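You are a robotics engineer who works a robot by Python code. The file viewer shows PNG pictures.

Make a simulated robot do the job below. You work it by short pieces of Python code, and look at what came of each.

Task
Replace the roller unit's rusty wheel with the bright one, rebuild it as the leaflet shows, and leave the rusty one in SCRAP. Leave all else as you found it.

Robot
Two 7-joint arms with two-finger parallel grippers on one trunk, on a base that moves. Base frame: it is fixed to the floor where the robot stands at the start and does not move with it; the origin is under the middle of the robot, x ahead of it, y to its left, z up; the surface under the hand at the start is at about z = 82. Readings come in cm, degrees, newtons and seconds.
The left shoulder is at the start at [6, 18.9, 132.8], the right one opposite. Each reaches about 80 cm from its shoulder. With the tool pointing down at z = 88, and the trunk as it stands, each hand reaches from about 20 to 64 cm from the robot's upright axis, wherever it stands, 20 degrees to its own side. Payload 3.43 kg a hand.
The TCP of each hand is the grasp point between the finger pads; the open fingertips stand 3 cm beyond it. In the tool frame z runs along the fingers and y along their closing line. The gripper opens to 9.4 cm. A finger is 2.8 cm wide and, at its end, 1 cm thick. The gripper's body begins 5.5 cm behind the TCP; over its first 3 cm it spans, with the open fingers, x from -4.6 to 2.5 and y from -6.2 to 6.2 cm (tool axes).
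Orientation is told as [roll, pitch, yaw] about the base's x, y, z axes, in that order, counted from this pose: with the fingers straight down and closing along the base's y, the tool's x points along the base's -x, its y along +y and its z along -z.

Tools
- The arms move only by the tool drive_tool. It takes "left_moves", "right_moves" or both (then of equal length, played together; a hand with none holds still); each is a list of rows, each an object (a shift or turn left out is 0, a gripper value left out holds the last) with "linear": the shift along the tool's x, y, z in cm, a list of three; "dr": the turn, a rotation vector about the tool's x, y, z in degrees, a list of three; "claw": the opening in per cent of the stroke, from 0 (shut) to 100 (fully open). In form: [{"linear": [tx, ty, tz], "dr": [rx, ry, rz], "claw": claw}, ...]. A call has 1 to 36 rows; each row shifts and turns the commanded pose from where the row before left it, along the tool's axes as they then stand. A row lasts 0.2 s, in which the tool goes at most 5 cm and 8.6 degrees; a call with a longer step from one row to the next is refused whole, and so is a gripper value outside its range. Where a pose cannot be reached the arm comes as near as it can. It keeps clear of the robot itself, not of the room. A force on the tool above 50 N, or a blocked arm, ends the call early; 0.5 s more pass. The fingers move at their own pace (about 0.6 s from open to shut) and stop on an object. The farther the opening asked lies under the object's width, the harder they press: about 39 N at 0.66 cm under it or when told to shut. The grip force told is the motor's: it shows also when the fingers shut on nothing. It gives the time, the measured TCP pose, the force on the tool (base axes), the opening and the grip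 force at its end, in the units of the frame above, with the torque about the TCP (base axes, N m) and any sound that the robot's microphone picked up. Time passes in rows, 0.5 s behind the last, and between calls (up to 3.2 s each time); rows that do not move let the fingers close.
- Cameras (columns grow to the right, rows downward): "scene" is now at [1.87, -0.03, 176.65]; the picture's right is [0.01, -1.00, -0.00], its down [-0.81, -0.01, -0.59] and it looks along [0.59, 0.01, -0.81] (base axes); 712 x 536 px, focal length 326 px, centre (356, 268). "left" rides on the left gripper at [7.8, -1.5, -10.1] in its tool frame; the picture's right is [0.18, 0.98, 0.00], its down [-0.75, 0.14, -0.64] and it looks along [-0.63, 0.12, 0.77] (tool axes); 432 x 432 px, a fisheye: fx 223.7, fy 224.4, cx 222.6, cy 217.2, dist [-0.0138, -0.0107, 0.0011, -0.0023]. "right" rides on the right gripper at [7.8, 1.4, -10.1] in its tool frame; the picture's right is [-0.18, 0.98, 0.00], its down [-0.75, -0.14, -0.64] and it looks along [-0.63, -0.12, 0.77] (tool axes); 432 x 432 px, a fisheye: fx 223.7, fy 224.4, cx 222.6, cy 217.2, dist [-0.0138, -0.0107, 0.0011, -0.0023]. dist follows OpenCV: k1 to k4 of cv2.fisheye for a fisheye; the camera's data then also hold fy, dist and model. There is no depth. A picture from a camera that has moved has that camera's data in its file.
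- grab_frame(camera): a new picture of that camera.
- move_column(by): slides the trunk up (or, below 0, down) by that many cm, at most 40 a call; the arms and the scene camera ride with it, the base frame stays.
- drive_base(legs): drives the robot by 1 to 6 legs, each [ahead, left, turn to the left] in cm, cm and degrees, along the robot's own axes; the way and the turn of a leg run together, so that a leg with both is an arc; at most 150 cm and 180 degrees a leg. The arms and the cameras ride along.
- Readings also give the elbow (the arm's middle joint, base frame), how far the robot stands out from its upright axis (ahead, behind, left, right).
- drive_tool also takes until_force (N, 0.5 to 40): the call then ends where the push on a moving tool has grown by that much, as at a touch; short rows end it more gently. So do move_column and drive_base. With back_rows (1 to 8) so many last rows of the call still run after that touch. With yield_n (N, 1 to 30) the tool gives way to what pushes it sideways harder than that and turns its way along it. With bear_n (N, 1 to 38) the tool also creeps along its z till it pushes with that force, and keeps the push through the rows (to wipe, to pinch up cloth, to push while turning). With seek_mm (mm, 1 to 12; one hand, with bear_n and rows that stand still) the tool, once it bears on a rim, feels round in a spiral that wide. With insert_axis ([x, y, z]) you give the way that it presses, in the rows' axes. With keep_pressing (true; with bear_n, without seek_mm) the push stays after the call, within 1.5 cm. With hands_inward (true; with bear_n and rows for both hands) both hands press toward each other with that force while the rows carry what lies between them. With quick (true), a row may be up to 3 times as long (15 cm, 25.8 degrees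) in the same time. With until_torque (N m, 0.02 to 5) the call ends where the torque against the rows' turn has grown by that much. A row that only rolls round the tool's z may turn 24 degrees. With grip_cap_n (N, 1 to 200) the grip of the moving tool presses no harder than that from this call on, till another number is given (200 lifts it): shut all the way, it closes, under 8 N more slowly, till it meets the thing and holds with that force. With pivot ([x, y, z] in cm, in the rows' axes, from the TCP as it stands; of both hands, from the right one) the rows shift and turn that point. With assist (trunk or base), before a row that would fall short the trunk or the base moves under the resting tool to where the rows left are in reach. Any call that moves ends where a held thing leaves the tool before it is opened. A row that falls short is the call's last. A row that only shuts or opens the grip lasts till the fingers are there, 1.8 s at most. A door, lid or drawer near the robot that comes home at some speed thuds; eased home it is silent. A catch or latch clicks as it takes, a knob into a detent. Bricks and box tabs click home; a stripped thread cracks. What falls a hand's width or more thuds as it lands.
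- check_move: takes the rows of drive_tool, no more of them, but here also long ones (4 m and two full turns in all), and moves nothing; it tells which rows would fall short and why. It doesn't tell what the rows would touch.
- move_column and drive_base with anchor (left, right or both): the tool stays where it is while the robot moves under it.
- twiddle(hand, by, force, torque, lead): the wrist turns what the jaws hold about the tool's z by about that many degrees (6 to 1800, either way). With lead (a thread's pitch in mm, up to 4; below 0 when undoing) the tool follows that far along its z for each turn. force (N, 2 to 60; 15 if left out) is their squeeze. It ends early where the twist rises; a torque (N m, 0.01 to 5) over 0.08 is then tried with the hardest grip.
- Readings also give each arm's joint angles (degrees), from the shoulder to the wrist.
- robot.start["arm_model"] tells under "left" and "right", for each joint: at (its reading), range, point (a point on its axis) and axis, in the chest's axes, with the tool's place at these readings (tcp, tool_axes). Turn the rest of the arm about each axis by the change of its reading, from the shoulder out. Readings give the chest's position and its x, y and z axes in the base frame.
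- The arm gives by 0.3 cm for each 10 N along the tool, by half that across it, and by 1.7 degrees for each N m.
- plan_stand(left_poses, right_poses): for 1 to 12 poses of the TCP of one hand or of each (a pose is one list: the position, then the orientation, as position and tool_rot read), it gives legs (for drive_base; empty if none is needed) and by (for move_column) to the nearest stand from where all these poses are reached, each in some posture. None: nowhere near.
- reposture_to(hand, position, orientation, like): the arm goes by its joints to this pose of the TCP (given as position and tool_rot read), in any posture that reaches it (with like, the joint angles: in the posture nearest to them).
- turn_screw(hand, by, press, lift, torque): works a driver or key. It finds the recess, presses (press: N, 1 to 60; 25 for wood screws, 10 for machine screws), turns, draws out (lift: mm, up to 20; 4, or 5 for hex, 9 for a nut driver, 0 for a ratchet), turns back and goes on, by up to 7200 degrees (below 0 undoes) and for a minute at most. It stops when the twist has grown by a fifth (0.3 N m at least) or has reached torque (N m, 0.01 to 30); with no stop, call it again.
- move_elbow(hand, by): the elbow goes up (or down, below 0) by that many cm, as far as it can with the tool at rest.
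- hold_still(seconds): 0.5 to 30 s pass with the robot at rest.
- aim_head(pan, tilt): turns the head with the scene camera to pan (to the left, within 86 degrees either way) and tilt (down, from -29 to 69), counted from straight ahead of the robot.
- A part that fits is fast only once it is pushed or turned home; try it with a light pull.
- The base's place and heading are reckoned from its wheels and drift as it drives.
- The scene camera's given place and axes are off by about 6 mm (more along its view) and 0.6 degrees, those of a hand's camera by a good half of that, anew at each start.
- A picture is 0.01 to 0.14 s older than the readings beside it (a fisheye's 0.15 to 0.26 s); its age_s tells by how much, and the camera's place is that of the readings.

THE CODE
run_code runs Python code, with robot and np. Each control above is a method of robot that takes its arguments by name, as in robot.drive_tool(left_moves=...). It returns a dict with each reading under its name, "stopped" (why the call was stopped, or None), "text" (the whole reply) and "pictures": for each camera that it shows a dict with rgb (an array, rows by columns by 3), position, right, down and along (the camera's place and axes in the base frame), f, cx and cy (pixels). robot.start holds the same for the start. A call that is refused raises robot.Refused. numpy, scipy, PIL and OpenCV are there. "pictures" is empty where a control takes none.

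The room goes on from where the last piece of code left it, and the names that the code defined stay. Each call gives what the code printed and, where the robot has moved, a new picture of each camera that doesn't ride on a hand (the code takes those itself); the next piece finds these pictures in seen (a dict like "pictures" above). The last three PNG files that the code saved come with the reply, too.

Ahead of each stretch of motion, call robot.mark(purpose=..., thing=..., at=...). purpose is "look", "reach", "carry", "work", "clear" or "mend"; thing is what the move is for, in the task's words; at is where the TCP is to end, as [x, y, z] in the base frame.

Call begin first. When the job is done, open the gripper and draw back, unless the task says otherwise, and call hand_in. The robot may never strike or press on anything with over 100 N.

Request:
begin()

```text
The code runs in /workdir/runs/start0.
t: 0.0
left_position: [41.28, 4.32, 119.04]
left_tool_rot: [0.0, 0.1, 0.0]
left_ft_force: [0.4, -0.1, 0.7]
left_torque: [-0.02, 0.04, 0.02]
left_finger_gap: 9.42
left_gripper_force: 0.1
left_joint angles: [-22.4, 25.7, 6.6, 109.1, 0.0, 38.6, 22.4]
left_elbow: [22.97, 12.06, 158.64]
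right_position: [33.38, -24.62, 122.44]
right_tool_rot: [-0.1, 0.2, 0.0]
right_ft_force: [0.0, -0.5, 0.4]
right_torque: [-0.01, 0.01, 0.0]
right_finger_gap: 9.41
right_gripper_force: 0.0
right_joint angles: [11.7, 2.6, 15.4, 125.6, 0.0, 36.4, -11.7]
right_elbow: [14.56, -20.66, 162.53]
trunk travel left (down, up): [-90.0, 9.0]
robot x, y, heading: [-0.13, -0.26, 0.1]
stands out: [46.5, 23.0, 27.4, 30.8]
chest position: [0.15, -0.03, 132.81]
chest axes: [[1.0, 0.0, -0.0012], [0.0, 1.0, 0.0006], [0.0012, -0.0006, 1.0]]
head pan, tilt: [0.5, 54.0]
at 0 s; pictures: scene
```

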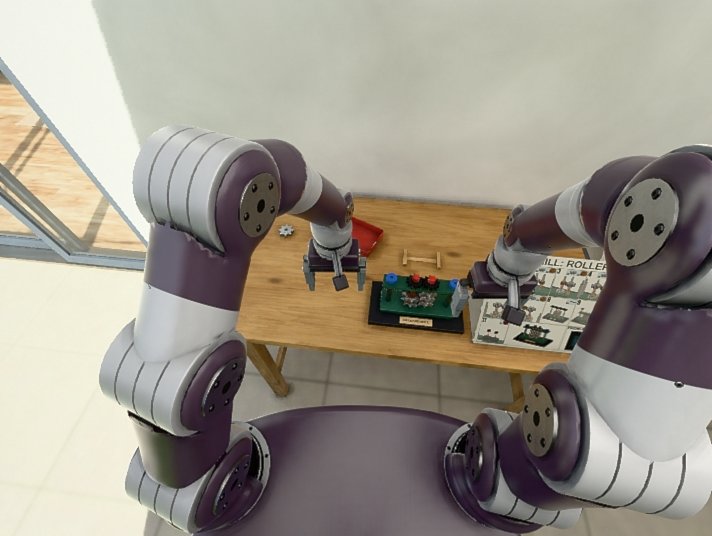

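```python
from PIL import Image
import cv2, json
print(robot.start.keys())
def save(p,name,crop=None,scale=1):
    im=Image.fromarray(p['rgb'])
    if crop: im=im.crop(crop)
    if scale!=1: im=im.resize((int(im.width*scale),int(im.height*scale)),Image.LANCZOS)
    im.save(name)
P={}
for c in ['scene','left','right']:
    r=robot.grab_frame(camera=c)
    p=r['pictures'][c]; P[c]=p
    print(c,{k:v for k,v in p.items() if k!='rgb'})
save(P['scene'],'s.png',(230,180,640,400),3)
save(P['left'],'l.png',None,2)
save(P['right'],'r.png',None,2)
print(robot.start['arm_model'])
```

```text
dict_keys(['stopped', 'text', 't', 'left_position', 'left_tool_rot', 'left_ft_force', 'left_torque', 'left_finger_gap', 'left_gripper_force', 'left_joint angles', 'left_elbow', 'right_position', 'right_tool_rot', 'right_ft_force', 'right_torque', 'right_finger_gap', 'right_gripper_force', 'right_joint angles', 'right_elbow', 'trunk travel left (down, up)', 'robot x, y, heading', 'stands out', 'chest position', 'chest axes', 'head pan, tilt', 'pictures', 'arm_model'])
scene {'position': array([ 1.8700e+00, -3.0000e-02,  1.7665e+02]), 'right': array([ 8.8e-03, -1.0e+00, -6.0e-04]), 'down': array([-0.8102, -0.0068, -0.5861]), 'along': array([ 0.5861,  0.0056, -0.8102]), 'f': 325.9, 'cx': 356.0, 'cy': 268.0, 'age_s': 0.029}
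left {'position': array([ 33.45,   2.94, 129.17]), 'right': array([-0.184 ,  0.9829,  0.0012]), 'down': array([0.7534, 0.1403, 0.6425]), 'along': array([ 0.6314,  0.1192, -0.7663]), 'f': 223.7, 'cx': 222.6, 'cy': 217.2, 'fy': 224.4, 'dist': array([-0.0138, -0.0107,  0.0011, -0.0023]), 'model': 'fisheye', 'age_s': 0.225}
right {'position': array([ 25.61, -23.03, 132.58]), 'right': array([0.1834, 0.983 , 0.0027]), 'down': array([ 0.7546, -0.1426,  0.6405]), 'along': array([ 0.63  , -0.1154, -0.768 ]), 'f': 223.7, 'cx': 222.6, 'cy': 217.2, 'fy': 224.4, 'dist': array([-0.0138, -0.0107,  0.0011, -0.0023]), 'model': 'fisheye', 'age_s': 0.217}
{'left': {'at': [-22.37, 25.71, 6.65, 109.05, -0.01, 38.59, 22.38], 'range': [[-129.0, 129.0], [-18.0, 155.0], [-26.0, 95.0], [2.0, 147.0], [-164.0, 164.0], [-115.0, 55.0], [-172.0, 172.0]], 'point': [[5.85, 18.95, -9.96], [5.84, 18.96, 0.04], [12.19, 16.34, 14.35], [22.74, 12.0, 25.92], [30.24, 8.91, 21.33], [40.87, 4.54, 6.97], [40.88, 4.53, -0.03]], 'axis': [[-0.0012, 0.0006, 1.0], [0.3807, 0.9247, 0.0], [0.3807, 0.9247, 0.0], [0.3807, 0.9247, 0.0], [-0.5777, 0.2379, 0.7808], [0.3807, 0.9247, 0.0], [-0.0013, 0.0005, 1.0]], 'slides': [False, False, False, False, False, False, False], 'tcp': [40.9, 4.53, -13.53], 'tool_axes': [[-1.0, 0.0, -0.0013], [0.0, 1.0, -0.0005], [0.0013, -0.0005, -1.0]]}, 'right': {'at': [11.69, 2.6, 15.38, 125.61, -0.01, 36.43, -11.7], 'range': [[-129.0, 129.0], [-18.0, 155.0], [-26.0, 95.0], [2.0, 147.0], [-164.0, 164.0], [-115.0, 55.0], [-172.0, 172.0]], 'point': [[5.85, -18.81, -9.94], [5.84, -18.81, 0.06], [6.52, -18.95, 15.92], [14.53, -20.6, 29.96], [22.3, -22.21, 25.07], [33.01, -24.43, 10.28], [33.02, -24.43, 3.28]], 'axis': [[0.0012, -0.0006, -1.0], [0.2027, 0.9792, -0.0003], [0.2027, 0.9792, -0.0003], [0.2027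, 0.9792, -0.0003], [0.5824, -0.1208, -0.8039], [0.2026, 0.9793, -0.0004], [0.0011, -0.0006, -1.0]], 'slides': [False, False, False, False, False, False, False], 'tcp': [33.04, -24.44, -10.22], 'tool_axes': [[-1.0, -0.0001, -0.0011], [-0.0001, 1.0, -0.0006], [0.0011, -0.0006, -1.0]]}}
at 0 s; pictures: s.png, l.png, r.png
```

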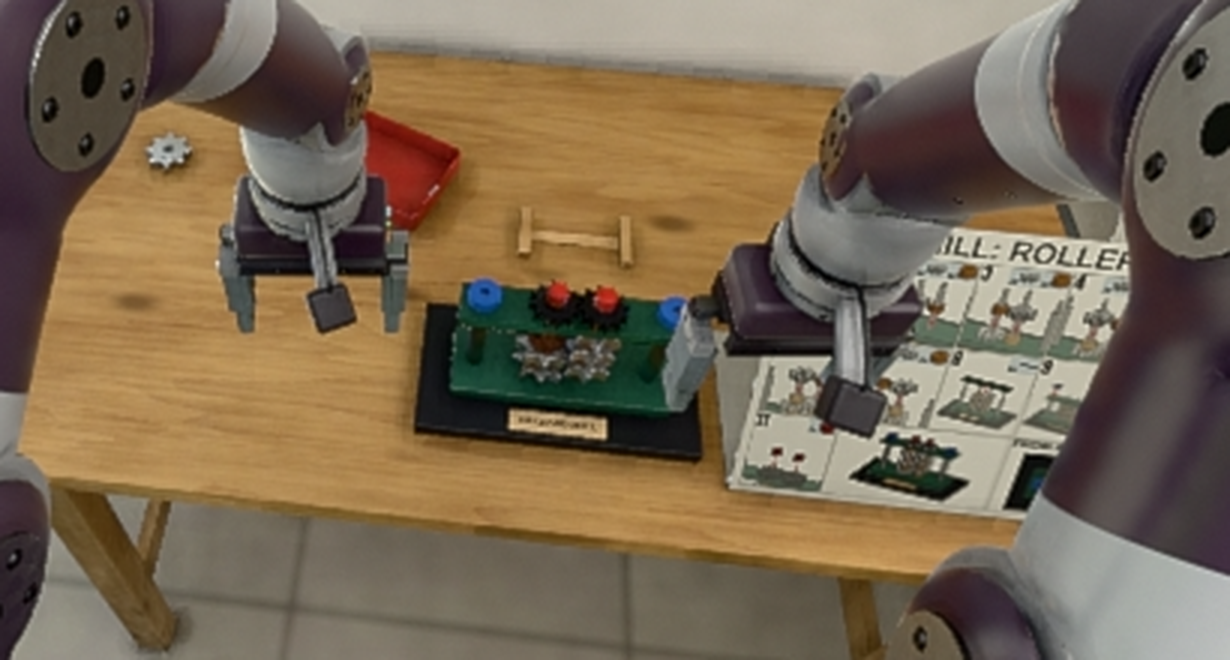

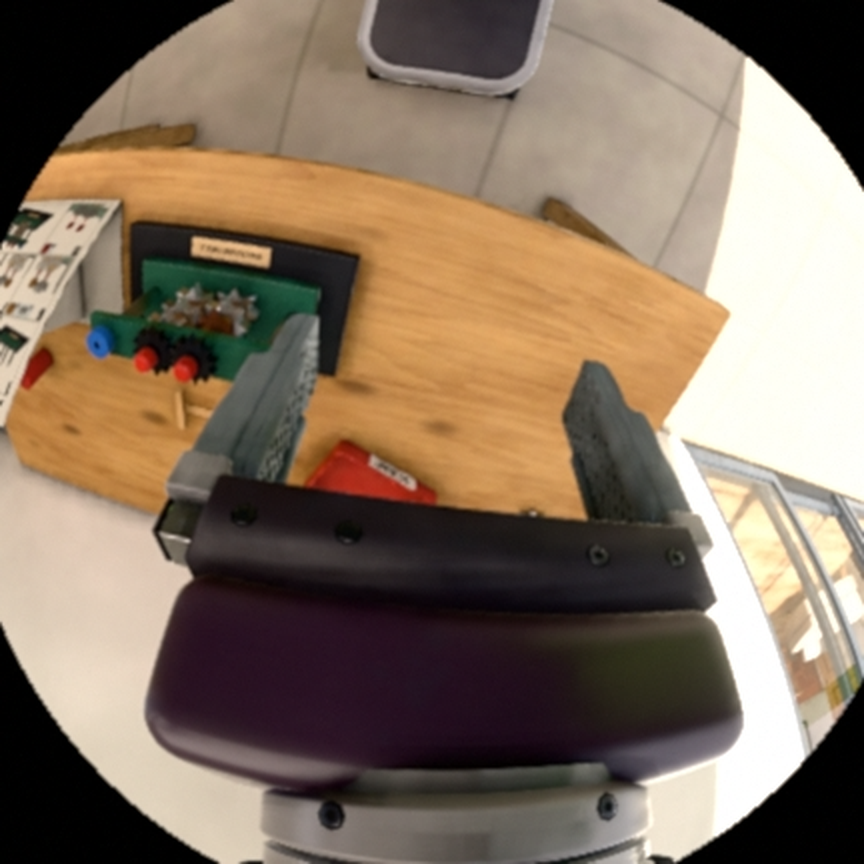

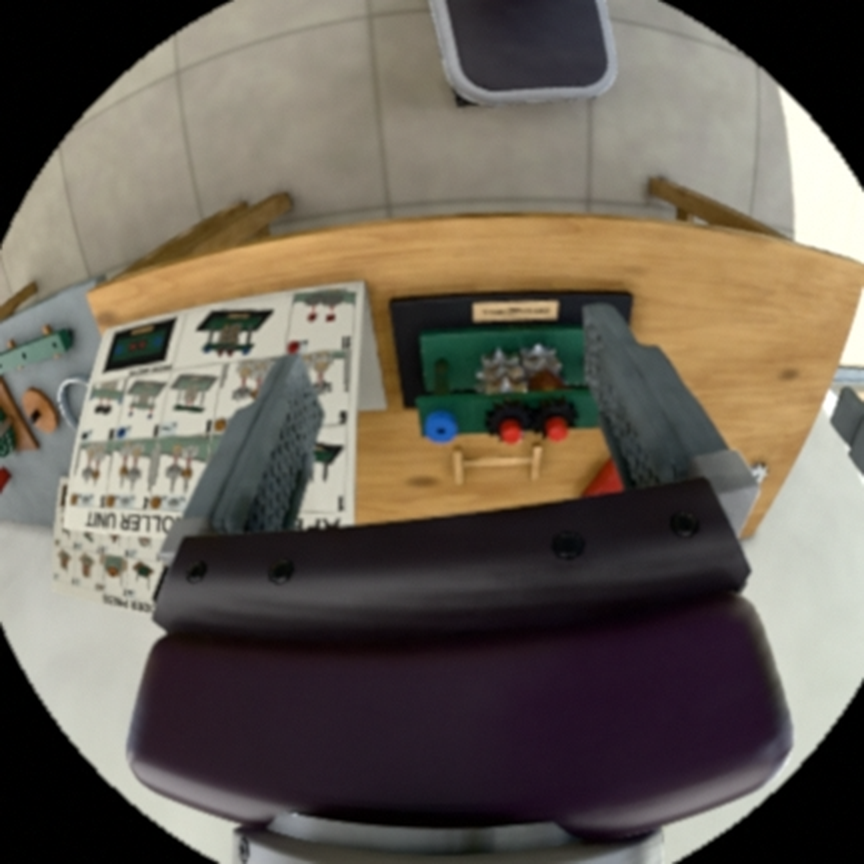

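```python
from scipy.spatial.transform import Rotation as Rot
np.set_printoptions(precision=2,suppress=True,linewidth=160)
def proj(p,X):
    X=np.asarray(X,float); d=X-np.asarray(p['position'])
    x=d@np.asarray(p['right']); y=d@np.asarray(p['down']); z=d@np.asarray(p['along'])
    if p.get('model')=='fisheye':
        r=np.hypot(x,y)+1e-12; th=np.arctan2(r,z); k=p['dist']
        td=th*(1+k[0]*th**2+k[1]*th**4+k[2]*th**6+k[3]*th**8)
        return np.stack([p['cx']+p['f']*td*x/r, p['cy']+p['fy']*td*y/r],-1)
    return np.stack([p['cx']+p['f']*x/z,p['cy']+p['f']*y/z],-1)
def ray(p,u,v):
    if p.get('model')=='fisheye':
        a=(u-p['cx'])/p['f']; b=(v-p['cy'])/p['fy']; td=np.hypot(a,b)+1e-12; th=td; k=p['dist']
        for _ in range(20): th=td/(1+k[0]*th**2+k[1]*th**4+k[2]*th**6+k[3]*th**8)
        d=np.array([np.sin(th)*a/td,np.sin(th)*b/td,np.cos(th)])
    else: d=np.array([(u-p['cx'])/p['f'],(v-p['cy'])/p['f'],1])
    d=d[0]*np.asarray(p['right'])+d[1]*np.asarray(p['down'])+d[2]*np.asarray(p['along'])
    return d/np.linalg.norm(d)
def onz(p,u,v,z):
    d=ray(p,u,v); o=np.asarray(p['position']); return o+d*(z-o[2])/d[2]
def tri(obs):
    A=np.zeros((3,3)); b=np.zeros(3)
    for p,u,v in obs:
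        d=ray(p,u,v); M=np.eye(3)-np.outer(d,d); A+=M; b+=M@np.asarray(p['position'])
    X=np.linalg.solve(A,b)
    return X,[np.round(proj(p,X)-[u,v],1) for p,u,v in obs]
def plane_img(p,O,U,V,w,h,res):
    # O: top-left corner, U: unit vec to right, V: unit vec down; res px/cm
    uu,vv=np.meshgrid(np.arange(int(w*res))/res,np.arange(int(h*res))/res)
    X=np.asarray(O,float)+uu[...,None]*np.asarray(U,float)+vv[...,None]*np.asarray(V,float)
    m=proj(p,X).astype(np.float32)
    return cv2.remap(p['rgb'],m[...,0],m[...,1],cv2.INTER_CUBIC)
def top(p,z,x0,x1,y0,y1,res,grid=5,name=None):
    im=plane_img(p,[x1,y1,z],[0,-1,0],[-1,0,0],y1-y0,x1-x0,res).copy()
    if grid:
        ov=im.copy()
        for x in np.arange(np.ceil(x0/grid)*grid,x1,grid):
            r=int(round((x1-x)*res)); cv2.line(ov,(0,r),(im.shape[1],r),(0,255,255),1); cv2.putText(im,'%g'%x,(2,r-2),0,0.4,(255,255,0),1);cv2.putText(ov,'%g'%x,(2,r-2),0,0.4,(255,255,0),1)
        for y in np.arange(np.ceil(y0/grid)*grid,y1,grid):
            c=int(round((y1-y)*res)); cv2.line(ov,(c,0),(c,im.shape[0]),(0,255,255),1); cv2.putText(im,'%g'%y,(c+2,12),0,0.4,(255,255,0),1);cv2.putText(ov,'%g'%y,(c+2,12),0,0.4,(255,255,0),1)
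        im=cv2.addWeighted(im,0.7,ov,0.3,0)
    if name: Image.fromarray(im).save(name)
    return im
def view(p,X,fov,n=900,name=None,up=(0,0,1)):
    o=np.asarray(p['position']); a=np.asarray(X,float)-o; a/=np.linalg.norm(a)
    r=np.cross(a,up); r/=np.linalg.norm(r); d=np.cross(a,r)
    f=n/2/np.tan(np.radians(fov/2))
    uu,vv=np.meshgrid(np.arange(n)-n/2,np.arange(n)-n/2)
    D=a+uu[...,None]/f*r+vv[...,None]/f*d
    m=proj(p,o+D).astype(np.float32)
    im=cv2.remap(p['rgb'],m[...,0],m[...,1],cv2.INTER_CUBIC)
    if name: Image.fromarray(im).save(name)
    return dict(rgb=im,position=o,right=r,down=d,along=a,f=f,cx=n/2,cy=n/2)
top(P['scene'],82,20,85,-70,35,11,name='a.png')
top(P['right'],82,20,85,-70,35,11,name='b.png')
top(P['left'],82,20,85,-70,35,11,name='c.png')
```

```text
at 0 s; pictures: a.png, b.png, c.png
```

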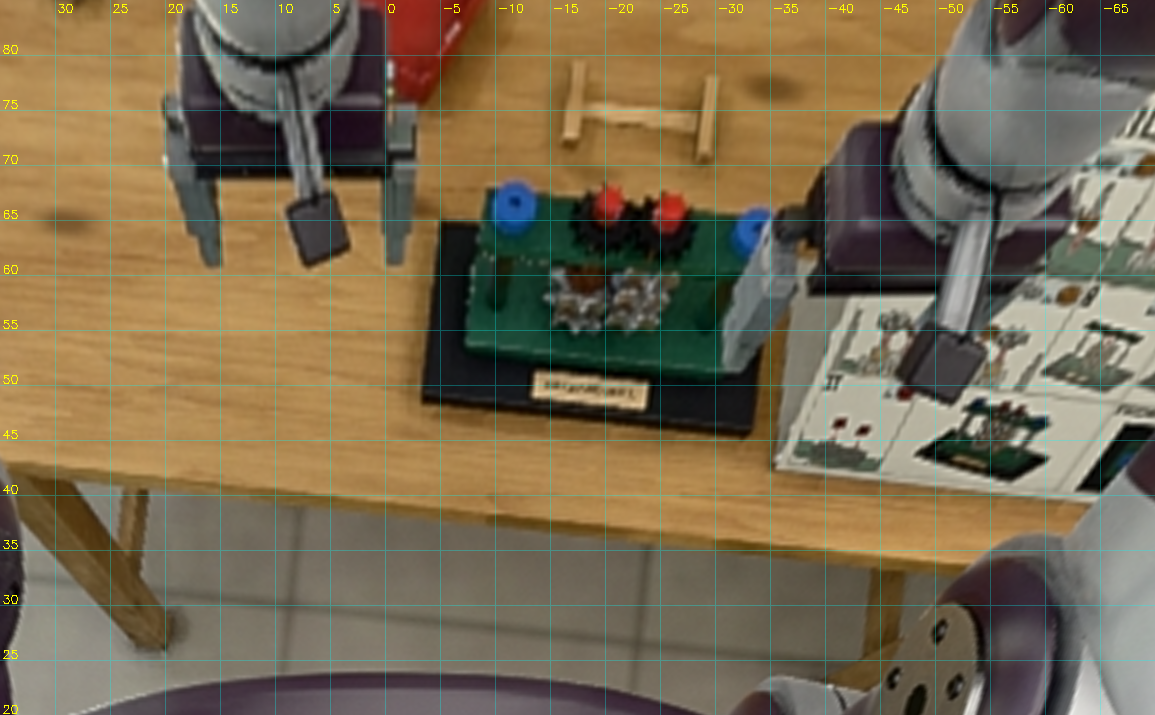

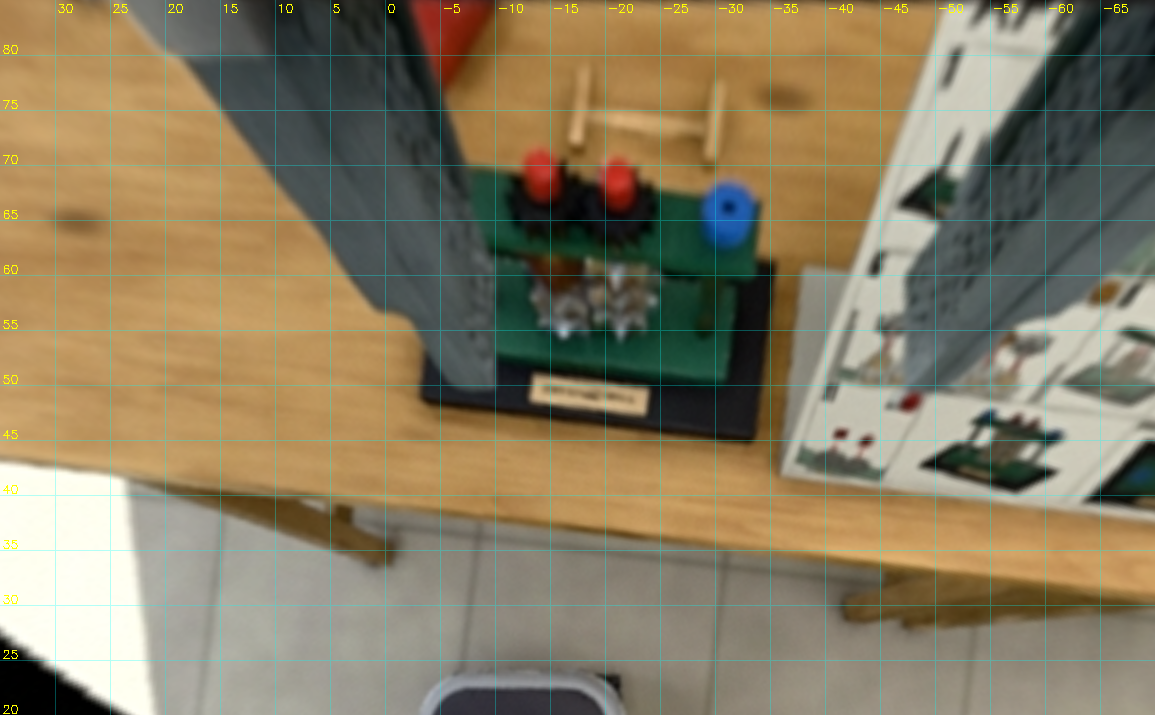

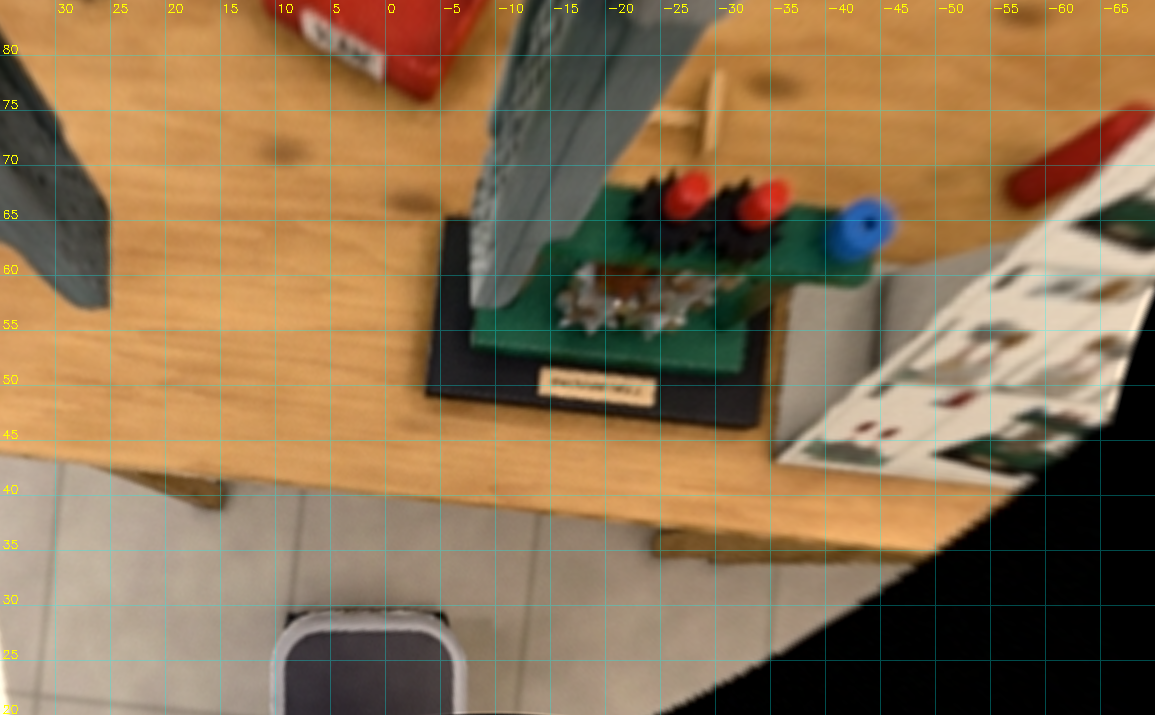

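```python
v1=view(P['right'],[50,-58,90],60,1000,'a.png')
v2=view(P['right'],[56,-19,88],35,900,'b.png')
v3=view(P['scene'],[50,-58,90],45,900,'c.png')
```

```text
at 0 s; pictures: a.png, b.png, c.png
```

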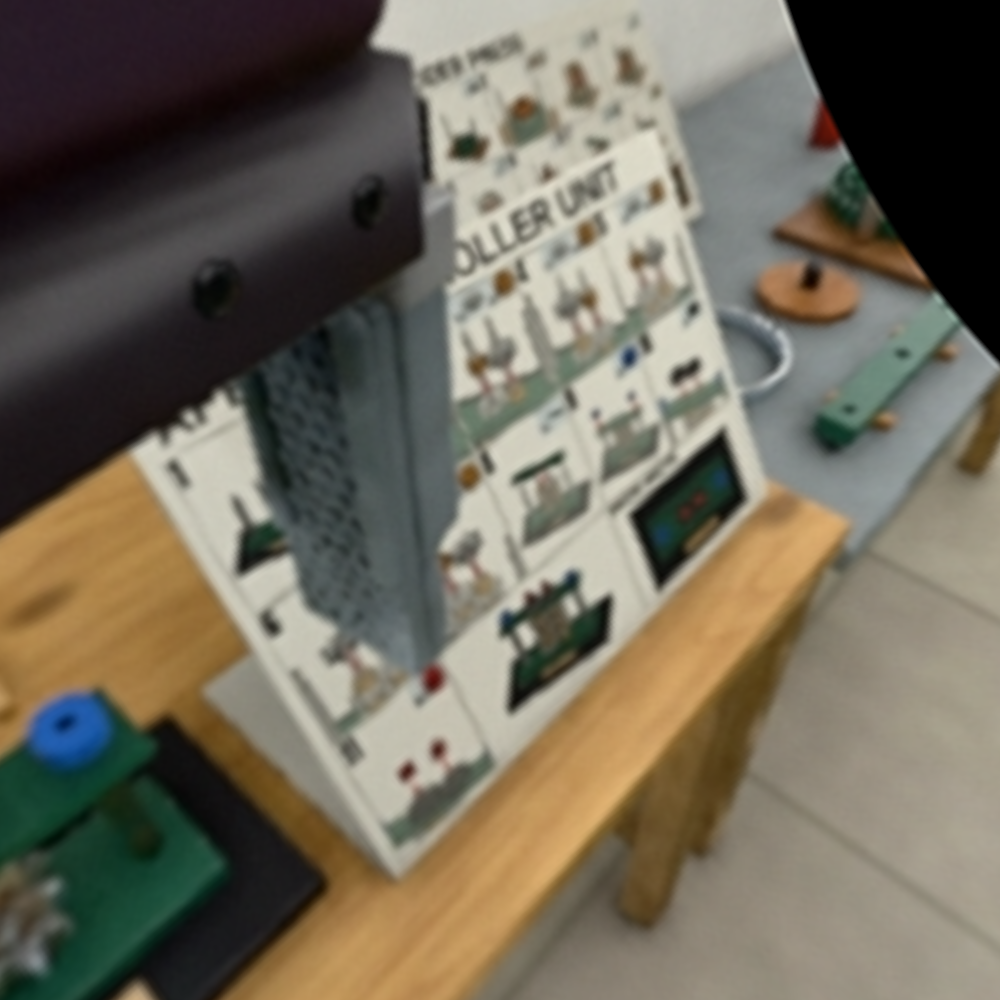

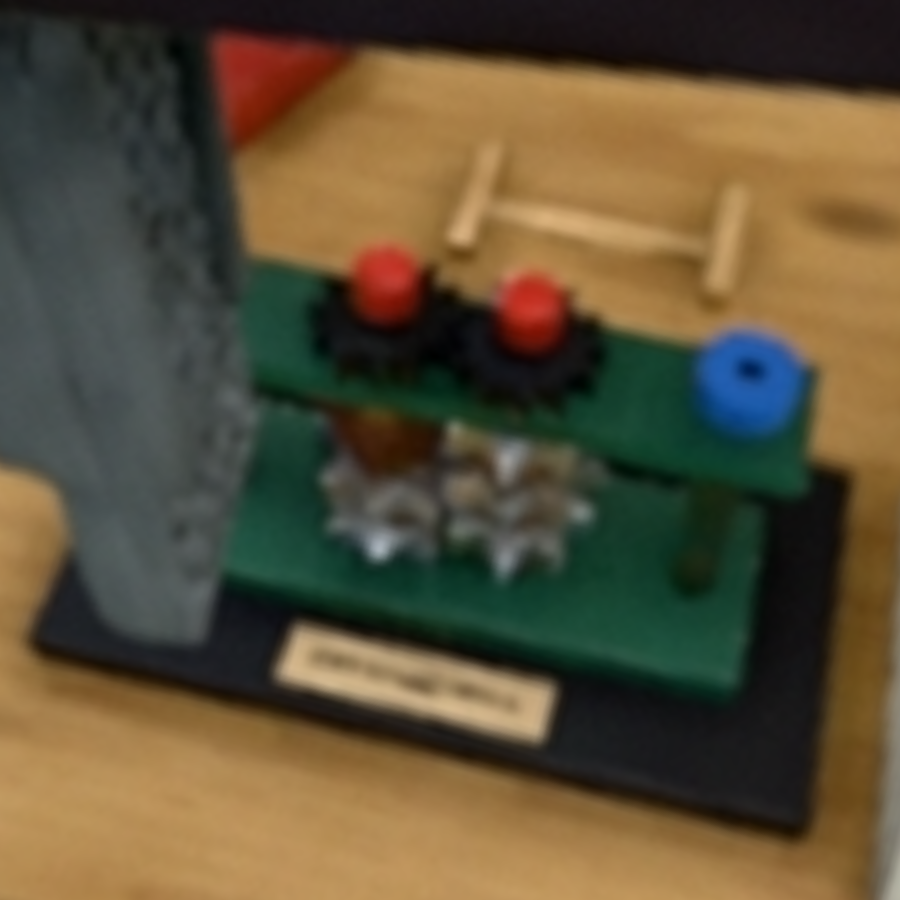

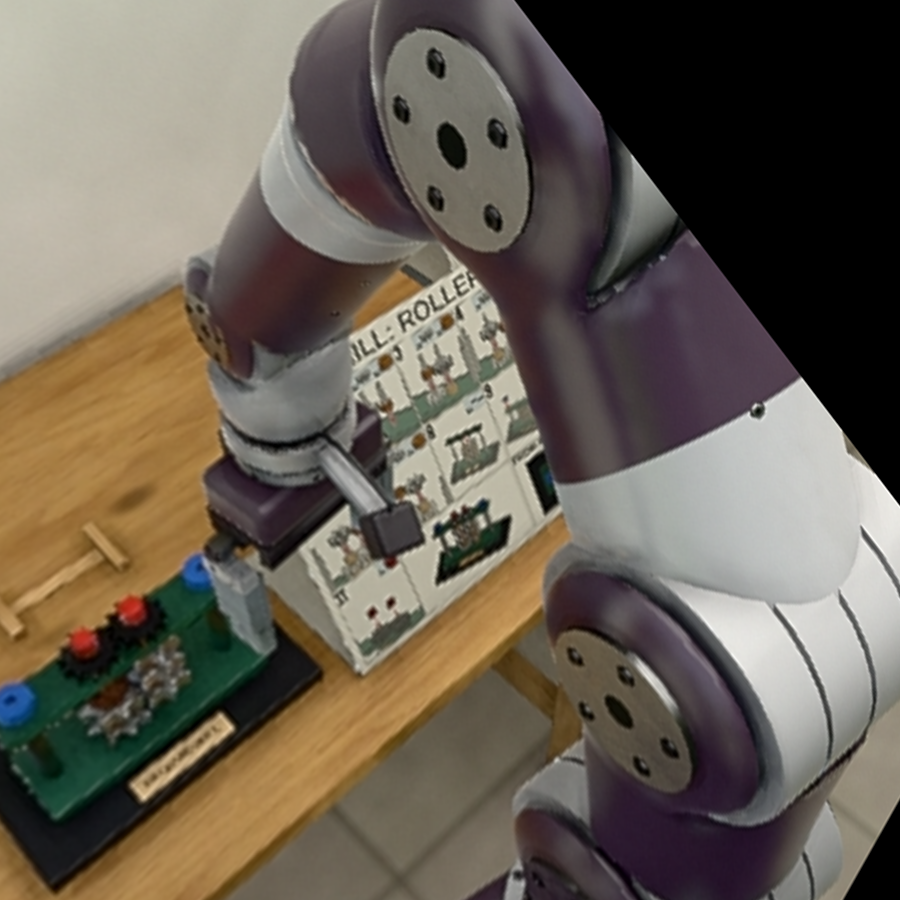

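```python
BL=onz(v1,398,878,82); BR=onz(v1,766,490,82); print(BL,BR,np.linalg.norm(BL-BR))
print(onz(v3,360,672,82))
# text 'R' of ROLLER end, blue etc
print(tri([(v1,433,680),(v3,391,562)]))
print(tri([(v1,505,281),(v3,447,322)]))
print(tri([(v1,468,474),(v3,419,441)]))
U=(BR-BL)/np.linalg.norm(BR-BL); N=np.array([-U[1],U[0],0]); print(U,N)
X,_=tri([(v1,505,281),(v3,447,322)]); d=X-BL; print(np.degrees(np.arctan2(d[2],d@N)))
tl=np.arctan2(d[2],d@N); Vup=N*np.cos(tl)+np.array([0,0,np.sin(tl)])
n=np.cross(U,Vup)
for u,v in [(655,130),(130,450)]:
    r=ray(v1,u,v); o=v1['position']; Xp=o+r*((BL-o)@n)/(r@n); print(Xp,(Xp-BL)@U,(Xp-BL)@Vup)
print(n)
print('table corner',onz(v1,848,524,82))
print('wheel',onz(P['scene'],286,230.5,83), onz(P['right'],380,236,83),onz(P['left'],266,256,83))
```

```text
[ 41.79 -35.98  82.  ] [ 37.02 -78.26  82.  ] 42.55377275865433
[ 42.81 -35.53  82.  ]
(array([ 41.17, -39.55,  98.04]), [array([-4.2,  4.2]), array([ 2.3, -2. ])])
(array([ 51.18, -59.55, 106.19]), [array([-6.4, -2.3]), array([3.8, 1.6])])
(array([ 46.74, -49.9 , 100.64]), [array([-4.3, -2.1]), array([2.4, 1.4])])
[-0.11 -0.99  0.  ] [ 0.99 -0.11  0.  ]
63.65780471816161
[ 50.64 -77.1  109.08] 39.8692906135199 30.217178153542765
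[ 54.57 -36.77 107.81] -0.6487663324643446 28.806129447748873
[-0.89  0.1   0.44]
table corner [ 30.07 -78.34  82.  ]
wheel [87.3  27.86 83.  ] [86.96 27.88 83.  ] [85.   26.96 83.  ]
at 0 s; pictures: none, as the robot has not moved
```

```python
v4=view(P['left'],[48,-45,92],50,900,'a.png')
for t in [50,55,60,65]:
    tl=np.radians(t); Vup=N*np.cos(tl)+np.array([0,0,np.sin(tl)]); n=np.cross(U,Vup)
    out=[]
    for u,v in [(655,130),(130,450),(433,680)]:
        r=ray(v1,u,v); o=v1['position']; Xp=o+r*((BL-o)@n)/(r@n); out.append(np.round([(Xp-BL)@U,(Xp-BL)@Vup],1))
    print(t,out,proj(v4,Xp),proj(v4,BL+20*Vup))

R0=np.diag([-1.,1,-1])
def RM(rpy): return Rot.from_euler('xyz',rpy,degrees=True).as_matrix()@R0
def RPY(R): return Rot.from_matrix(R@R0).as_euler('xyz',degrees=True)
S=dict(robot.start)
def upd(r):
    for k,v in r.items():
        if k not in('pictures',): S[k]=v
    return r
def pose(h): return np.array(S[h+'_position'],float),RM(S[h+'_tool_rot'])
def rows_from(p0,R0_,path):
    rows=[]; p,R=p0,R0_
    for q,Q,c in path:
        row={'linear':[float(x) for x in R.T@(q-p)],'dr':[float(x) for x in Rot.from_matrix(R.T@Q).as_rotvec(degrees=True)]}
        if c is not None: row['claw']=float(c)
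        rows.append(row); p,R=q,Q
    return rows
def seg(p0,Ra,p1,Rb,vs=4.0,ws=7.5,claw=None,nmin=1):
    rv=Rot.from_matrix(Ra.T@Rb).as_rotvec()
    n=max(nmin,int(np.ceil(max(np.linalg.norm(p1-p0)/vs,np.degrees(np.linalg.norm(rv))/ws))))
    return [(p0+(p1-p0)*i/n,Ra@Rot.from_rotvec(rv*i/n).as_matrix(),claw) for i in range(1,n+1)]
CAM={'left':np.array([7.8,-1.5,-10.1]),'right':np.array([7.8,1.4,-10.1])}
```

```text
50 [array([49.2, 29.7]), array([ 1.2, 28.1]), array([8.3, 7.6])] [481.68 507.64] [300.89 430.84]
55 [array([45.8, 29.7]), array([ 0.5, 28.2]), array([8., 8.])] [485.02 503.69] [320.7  421.03]
60 [array([42.4, 29.9]), array([-0.2, 28.4]), array([7.7, 8.4])] [488.78 499.25] [342.87 413.06]
65 [array([38.9, 30.4]), array([-0.8, 29. ]), array([7.4, 8.9])] [493.11 494.13] [367.31 407.12]
at 0 s; pictures: a.png
```

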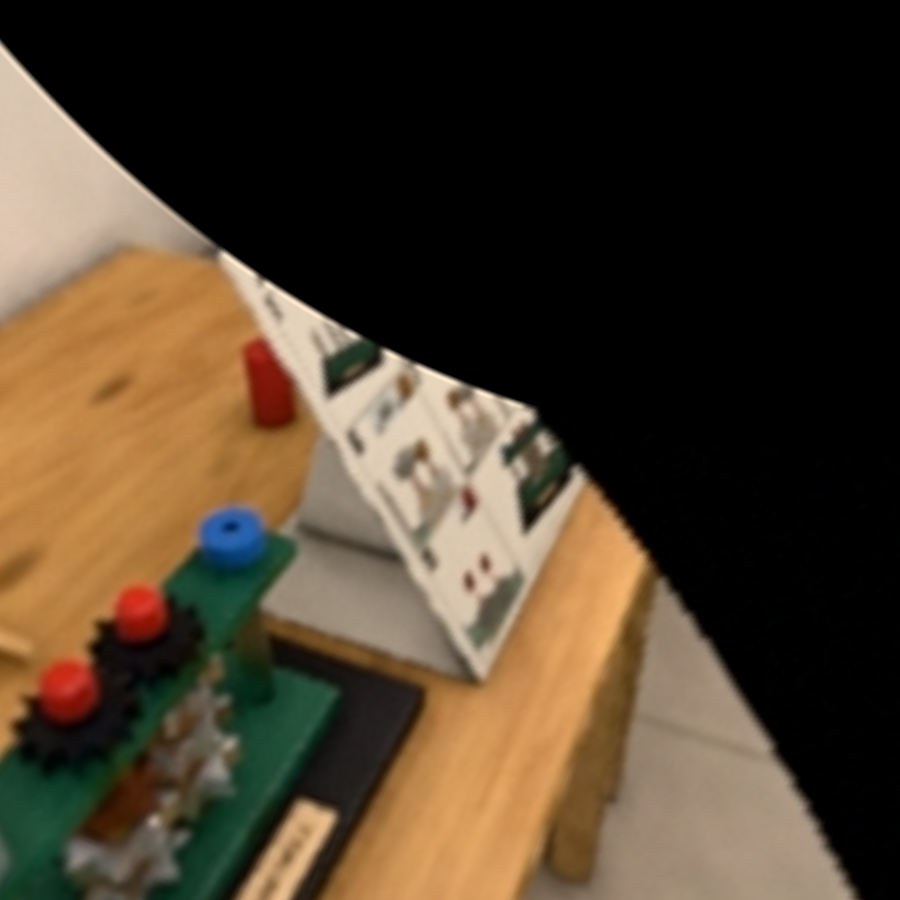

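```python
tl=np.radians(59); Vup=N*np.cos(tl)+np.array([0,0,np.sin(tl)]); nL=np.cross(U,Vup); print(nL)
def fakecam(h,p,R):
    src=P[h]; p0,Rr=np.array(robot.start[h+'_position']),RM(robot.start[h+'_tool_rot'])
    c=dict(src); c['position']=p+R@(Rr.T@(src['position']-p0))
    for k in('right','down','along'): c[k]=R@(Rr.T@src[k])
    return c
def lookpose(h,C,rpy):
    R=RM(rpy); return C-R@CAM[h],R
CA=BL+21*U+18*Vup+21*nL
pA,RA=lookpose('right',CA,[0,-52,-6])
print(CA,pA,((pA+3*RA[:,2])-BL)@nL)
c=fakecam('right',pA,RA)
for v in (27,18,9.5,0.5): print(v,[proj(c,BL+u*U+v*Vup).round() for u in (0,10,21,32,42)])
p0,Rr=pose('right')
rows=rows_from(p0,Rr,seg(p0,Rr,pA,RA))
print(len(rows)); print(robot.check_move(right_moves=rows)['text'])
```

```text
[-0.85  0.1   0.52]
[ 30.76 -55.87 108.24] [ 43.31 -58.59 108.17] 7.0380901973664844
27 [array([403., 160.]), array([339., 165.]), array([239., 178.]), array([140., 195.]), array([ 77., 210.])]
18 [array([405.,  89.]), array([336.,  81.]), array([223.,  89.]), array([115., 118.]), array([ 51., 147.])]
9.5 [array([394.,  25.]), array([321.,   6.]), array([206.,   8.]), array([98., 45.]), array([35., 86.])]
0.5 [array([370., -25.]), array([297., -48.]), array([191., -48.]), array([ 92., -12.]), array([31., 32.])]
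10
every row is in reach
at 0 s; pictures: scene
```

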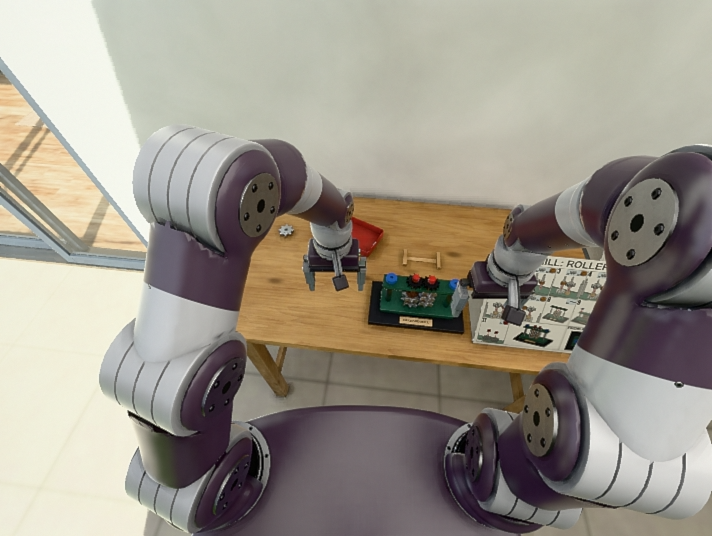

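```python
from scipy.spatial.transform import Slerp
def smooth_path(p0,Ra,wps,vs=4.5,ws=8.0,blend=3.0,ease=True):
    # wps: list of (p,R,claw or None[,speed]); returns list of (p,R,claw); corners rounded
    pts=[(np.asarray(p0,float),Ra,None,vs)]+[(np.asarray(w[0],float),w[1],w[2] if len(w)>2 else None,w[3] if len(w)>3 else vs) for w in wps]
    T=[0.]
    for a,b in zip(pts[:-1],pts[1:]):
        ang=np.degrees(Rot.from_matrix(a[1].T@b[1]).magnitude())
        T.append(T[-1]+max(np.linalg.norm(b[0]-a[0])/b[3],ang/ws,1e-3))
    T=np.array(T); PP=np.array([q[0] for q in pts]); sl=Slerp(T,Rot.from_matrix([q[1] for q in pts]))
    def lin(t): return np.array([np.interp(t,T,PP[:,k]) for k in range(3)])
    def at(t):
        for i in range(1,len(T)-1):
            la=np.linalg.norm(PP[i]-PP[i-1]); lb=np.linalg.norm(PP[i+1]-PP[i])
            ta=(T[i]-T[i-1])*min(0.45,blend/max(la,1e-6)); tb=(T[i+1]-T[i])*min(0.45,blend/max(lb,1e-6))
            if T[i]-ta<t<T[i]+tb:
                s=(t-T[i]+ta)/(2*ta) if t<T[i] else 0.5+(t-T[i])/(2*tb)
                return (1-s)**2*lin(T[i]-ta)+2*s*(1-s)*PP[i]+s*s*lin(T[i]+tb)
        return lin(t)
    tot=T[-1]
    if ease and tot>1.5:
        n=int(np.ceil(tot+1.0)); w=np.ones(n); w[0]=w[-1]=0.5
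    else:
        n=int(np.ceil(tot)); w=np.ones(n)
    ts=np.cumsum(w)/w.sum()*tot; ts[-1]=tot
    out=[]; tp=0
    for t in ts:
        i=min(len(T)-1,max(1,int(np.searchsorted(T,tp+1e-6))))
        out.append((at(t),sl(min(t,tot)).as_matrix(),pts[i][2])); tp=t
    return out
def brief(h,r):
    print(h,'t',r.get('t'),'pos',r[h+'_position'],'rot',r[h+'_tool_rot'],'F',r[h+'_ft_force'],'T',r[h+'_torque'],'gap',r[h+'_finger_gap'],'gf',r[h+'_gripper_force'],'stop',r['stopped'])
    known=('t:','left_','right_','trunk','robot x','stands out','chest','head pan')
    for l in r['text'].split('\n'):
        if not l.startswith(known) and l.strip(): print('   >',l)
def go(h,wps,vs=4.5,ws=8.0,blend=3.0,tail=0,check=True,ease=True,**kw):
    p0,Ra=pose(h); path=smooth_path(p0,Ra,wps,vs,ws,blend,ease)
    rows=rows_from(p0,Ra,path)+[{'linear':[0,0,0]}]*tail
    if check:
        t=robot.check_move(**{h+'_moves':rows})['text']
        if 'every row is in reach' not in t: print('CHECK:',t); raise RuntimeError('not in reach')
    r=upd(robot.drive_tool(**{h+'_moves':rows},**kw)); brief(h,r); return r
PICS={}
def snap(h,name):
    p=robot.grab_frame(camera=h)['pictures'][h]; PICS[name]=p; return p
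pA,RA=lookpose('right',CA,[0,-50,-6])
robot.mark(purpose='look',thing='leaflet',at=list(map(float,pA)))
r=go('right',[(pA,RA)])
a=snap('right','leafA')
save(a,'a.png',None,2)
im=plane_img(a,BL-1*U+31*Vup,U,-Vup,44,25,32); Image.fromarray(im).save('b.png')
```

```text
right t 3.2 pos [43.3, -58.43, 107.64] rot [0.0, -50.3, -5.8] F [0.4, 0.2, -0.5] T [0.0, -0.01, 0.0] gap 9.41 gf 0.0 stop None
   > right joints allow a turn about the tool's z of: [320.0, -70.0]
at 3 s; pictures: scene, a.png, b.png
```

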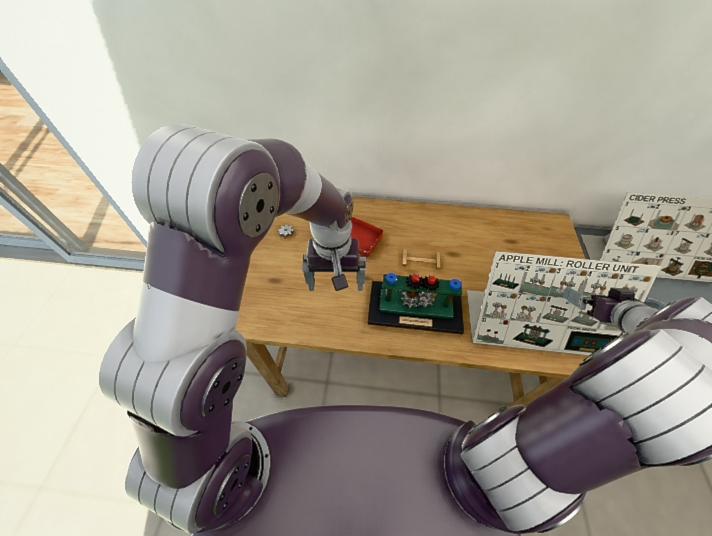

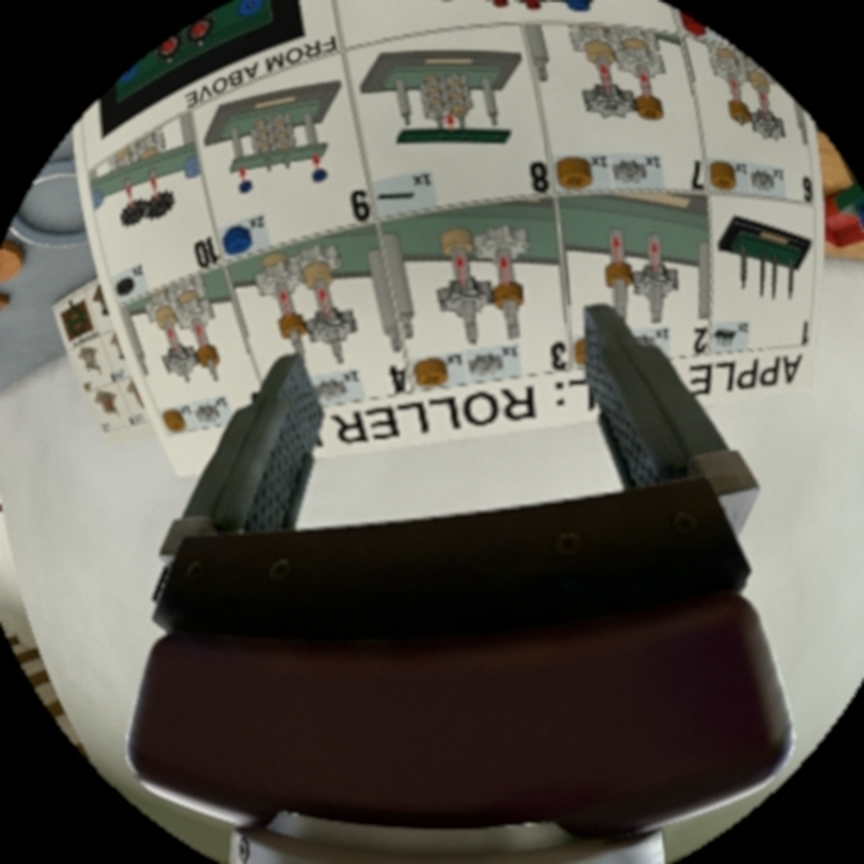

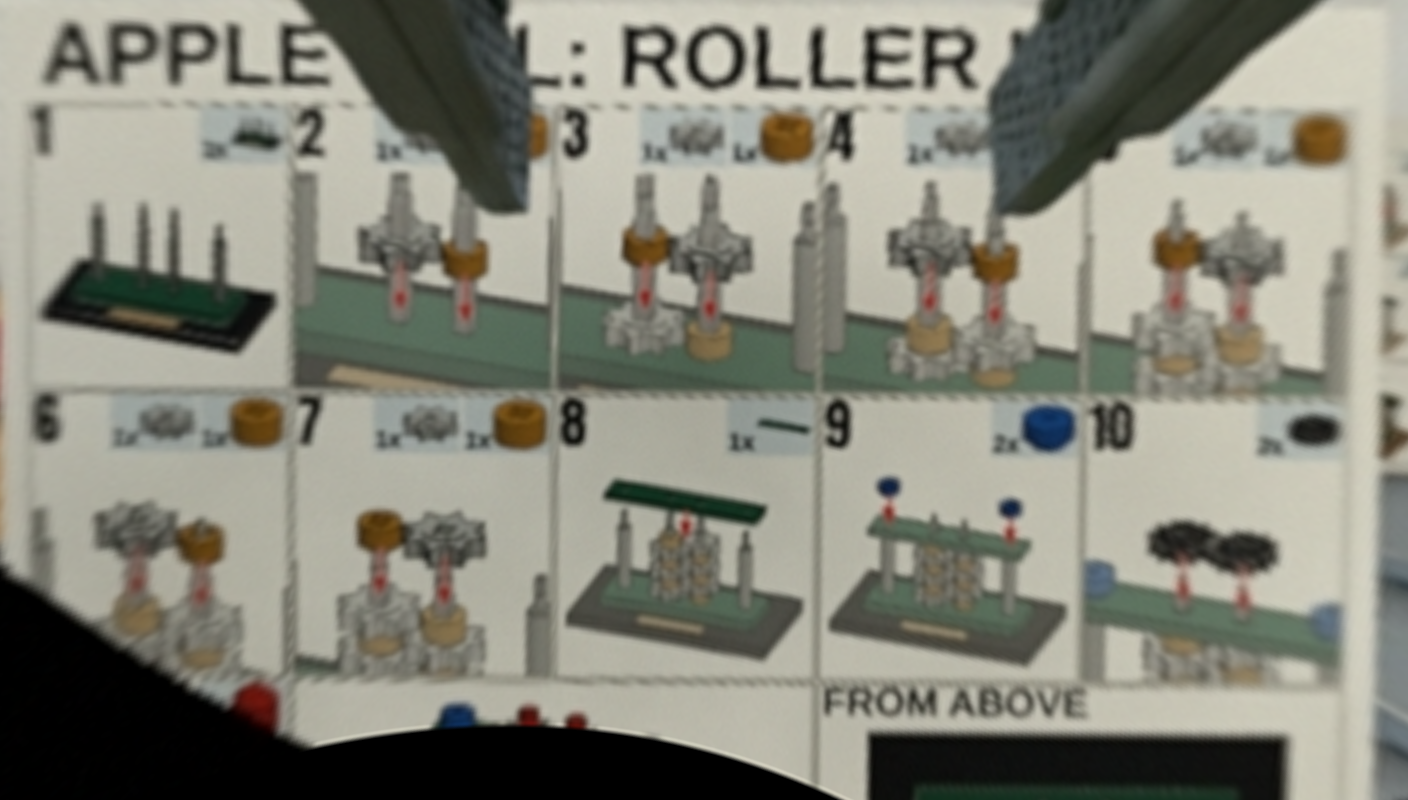

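```python
s1=seen['scene']; PICS['s1']=s1
im=plane_img(s1,BL-1*U+31*Vup,U,-Vup,44,33,26); Image.fromarray(im).save('a.png')
im=plane_img(a,BL+7*U+28*Vup,U,-Vup,27,19,50); Image.fromarray(im).save('b.png')
view(s1,[56,-19,88],22,900,'c.png');
```

```text
at 3 s; pictures: a.png, b.png, c.png
```

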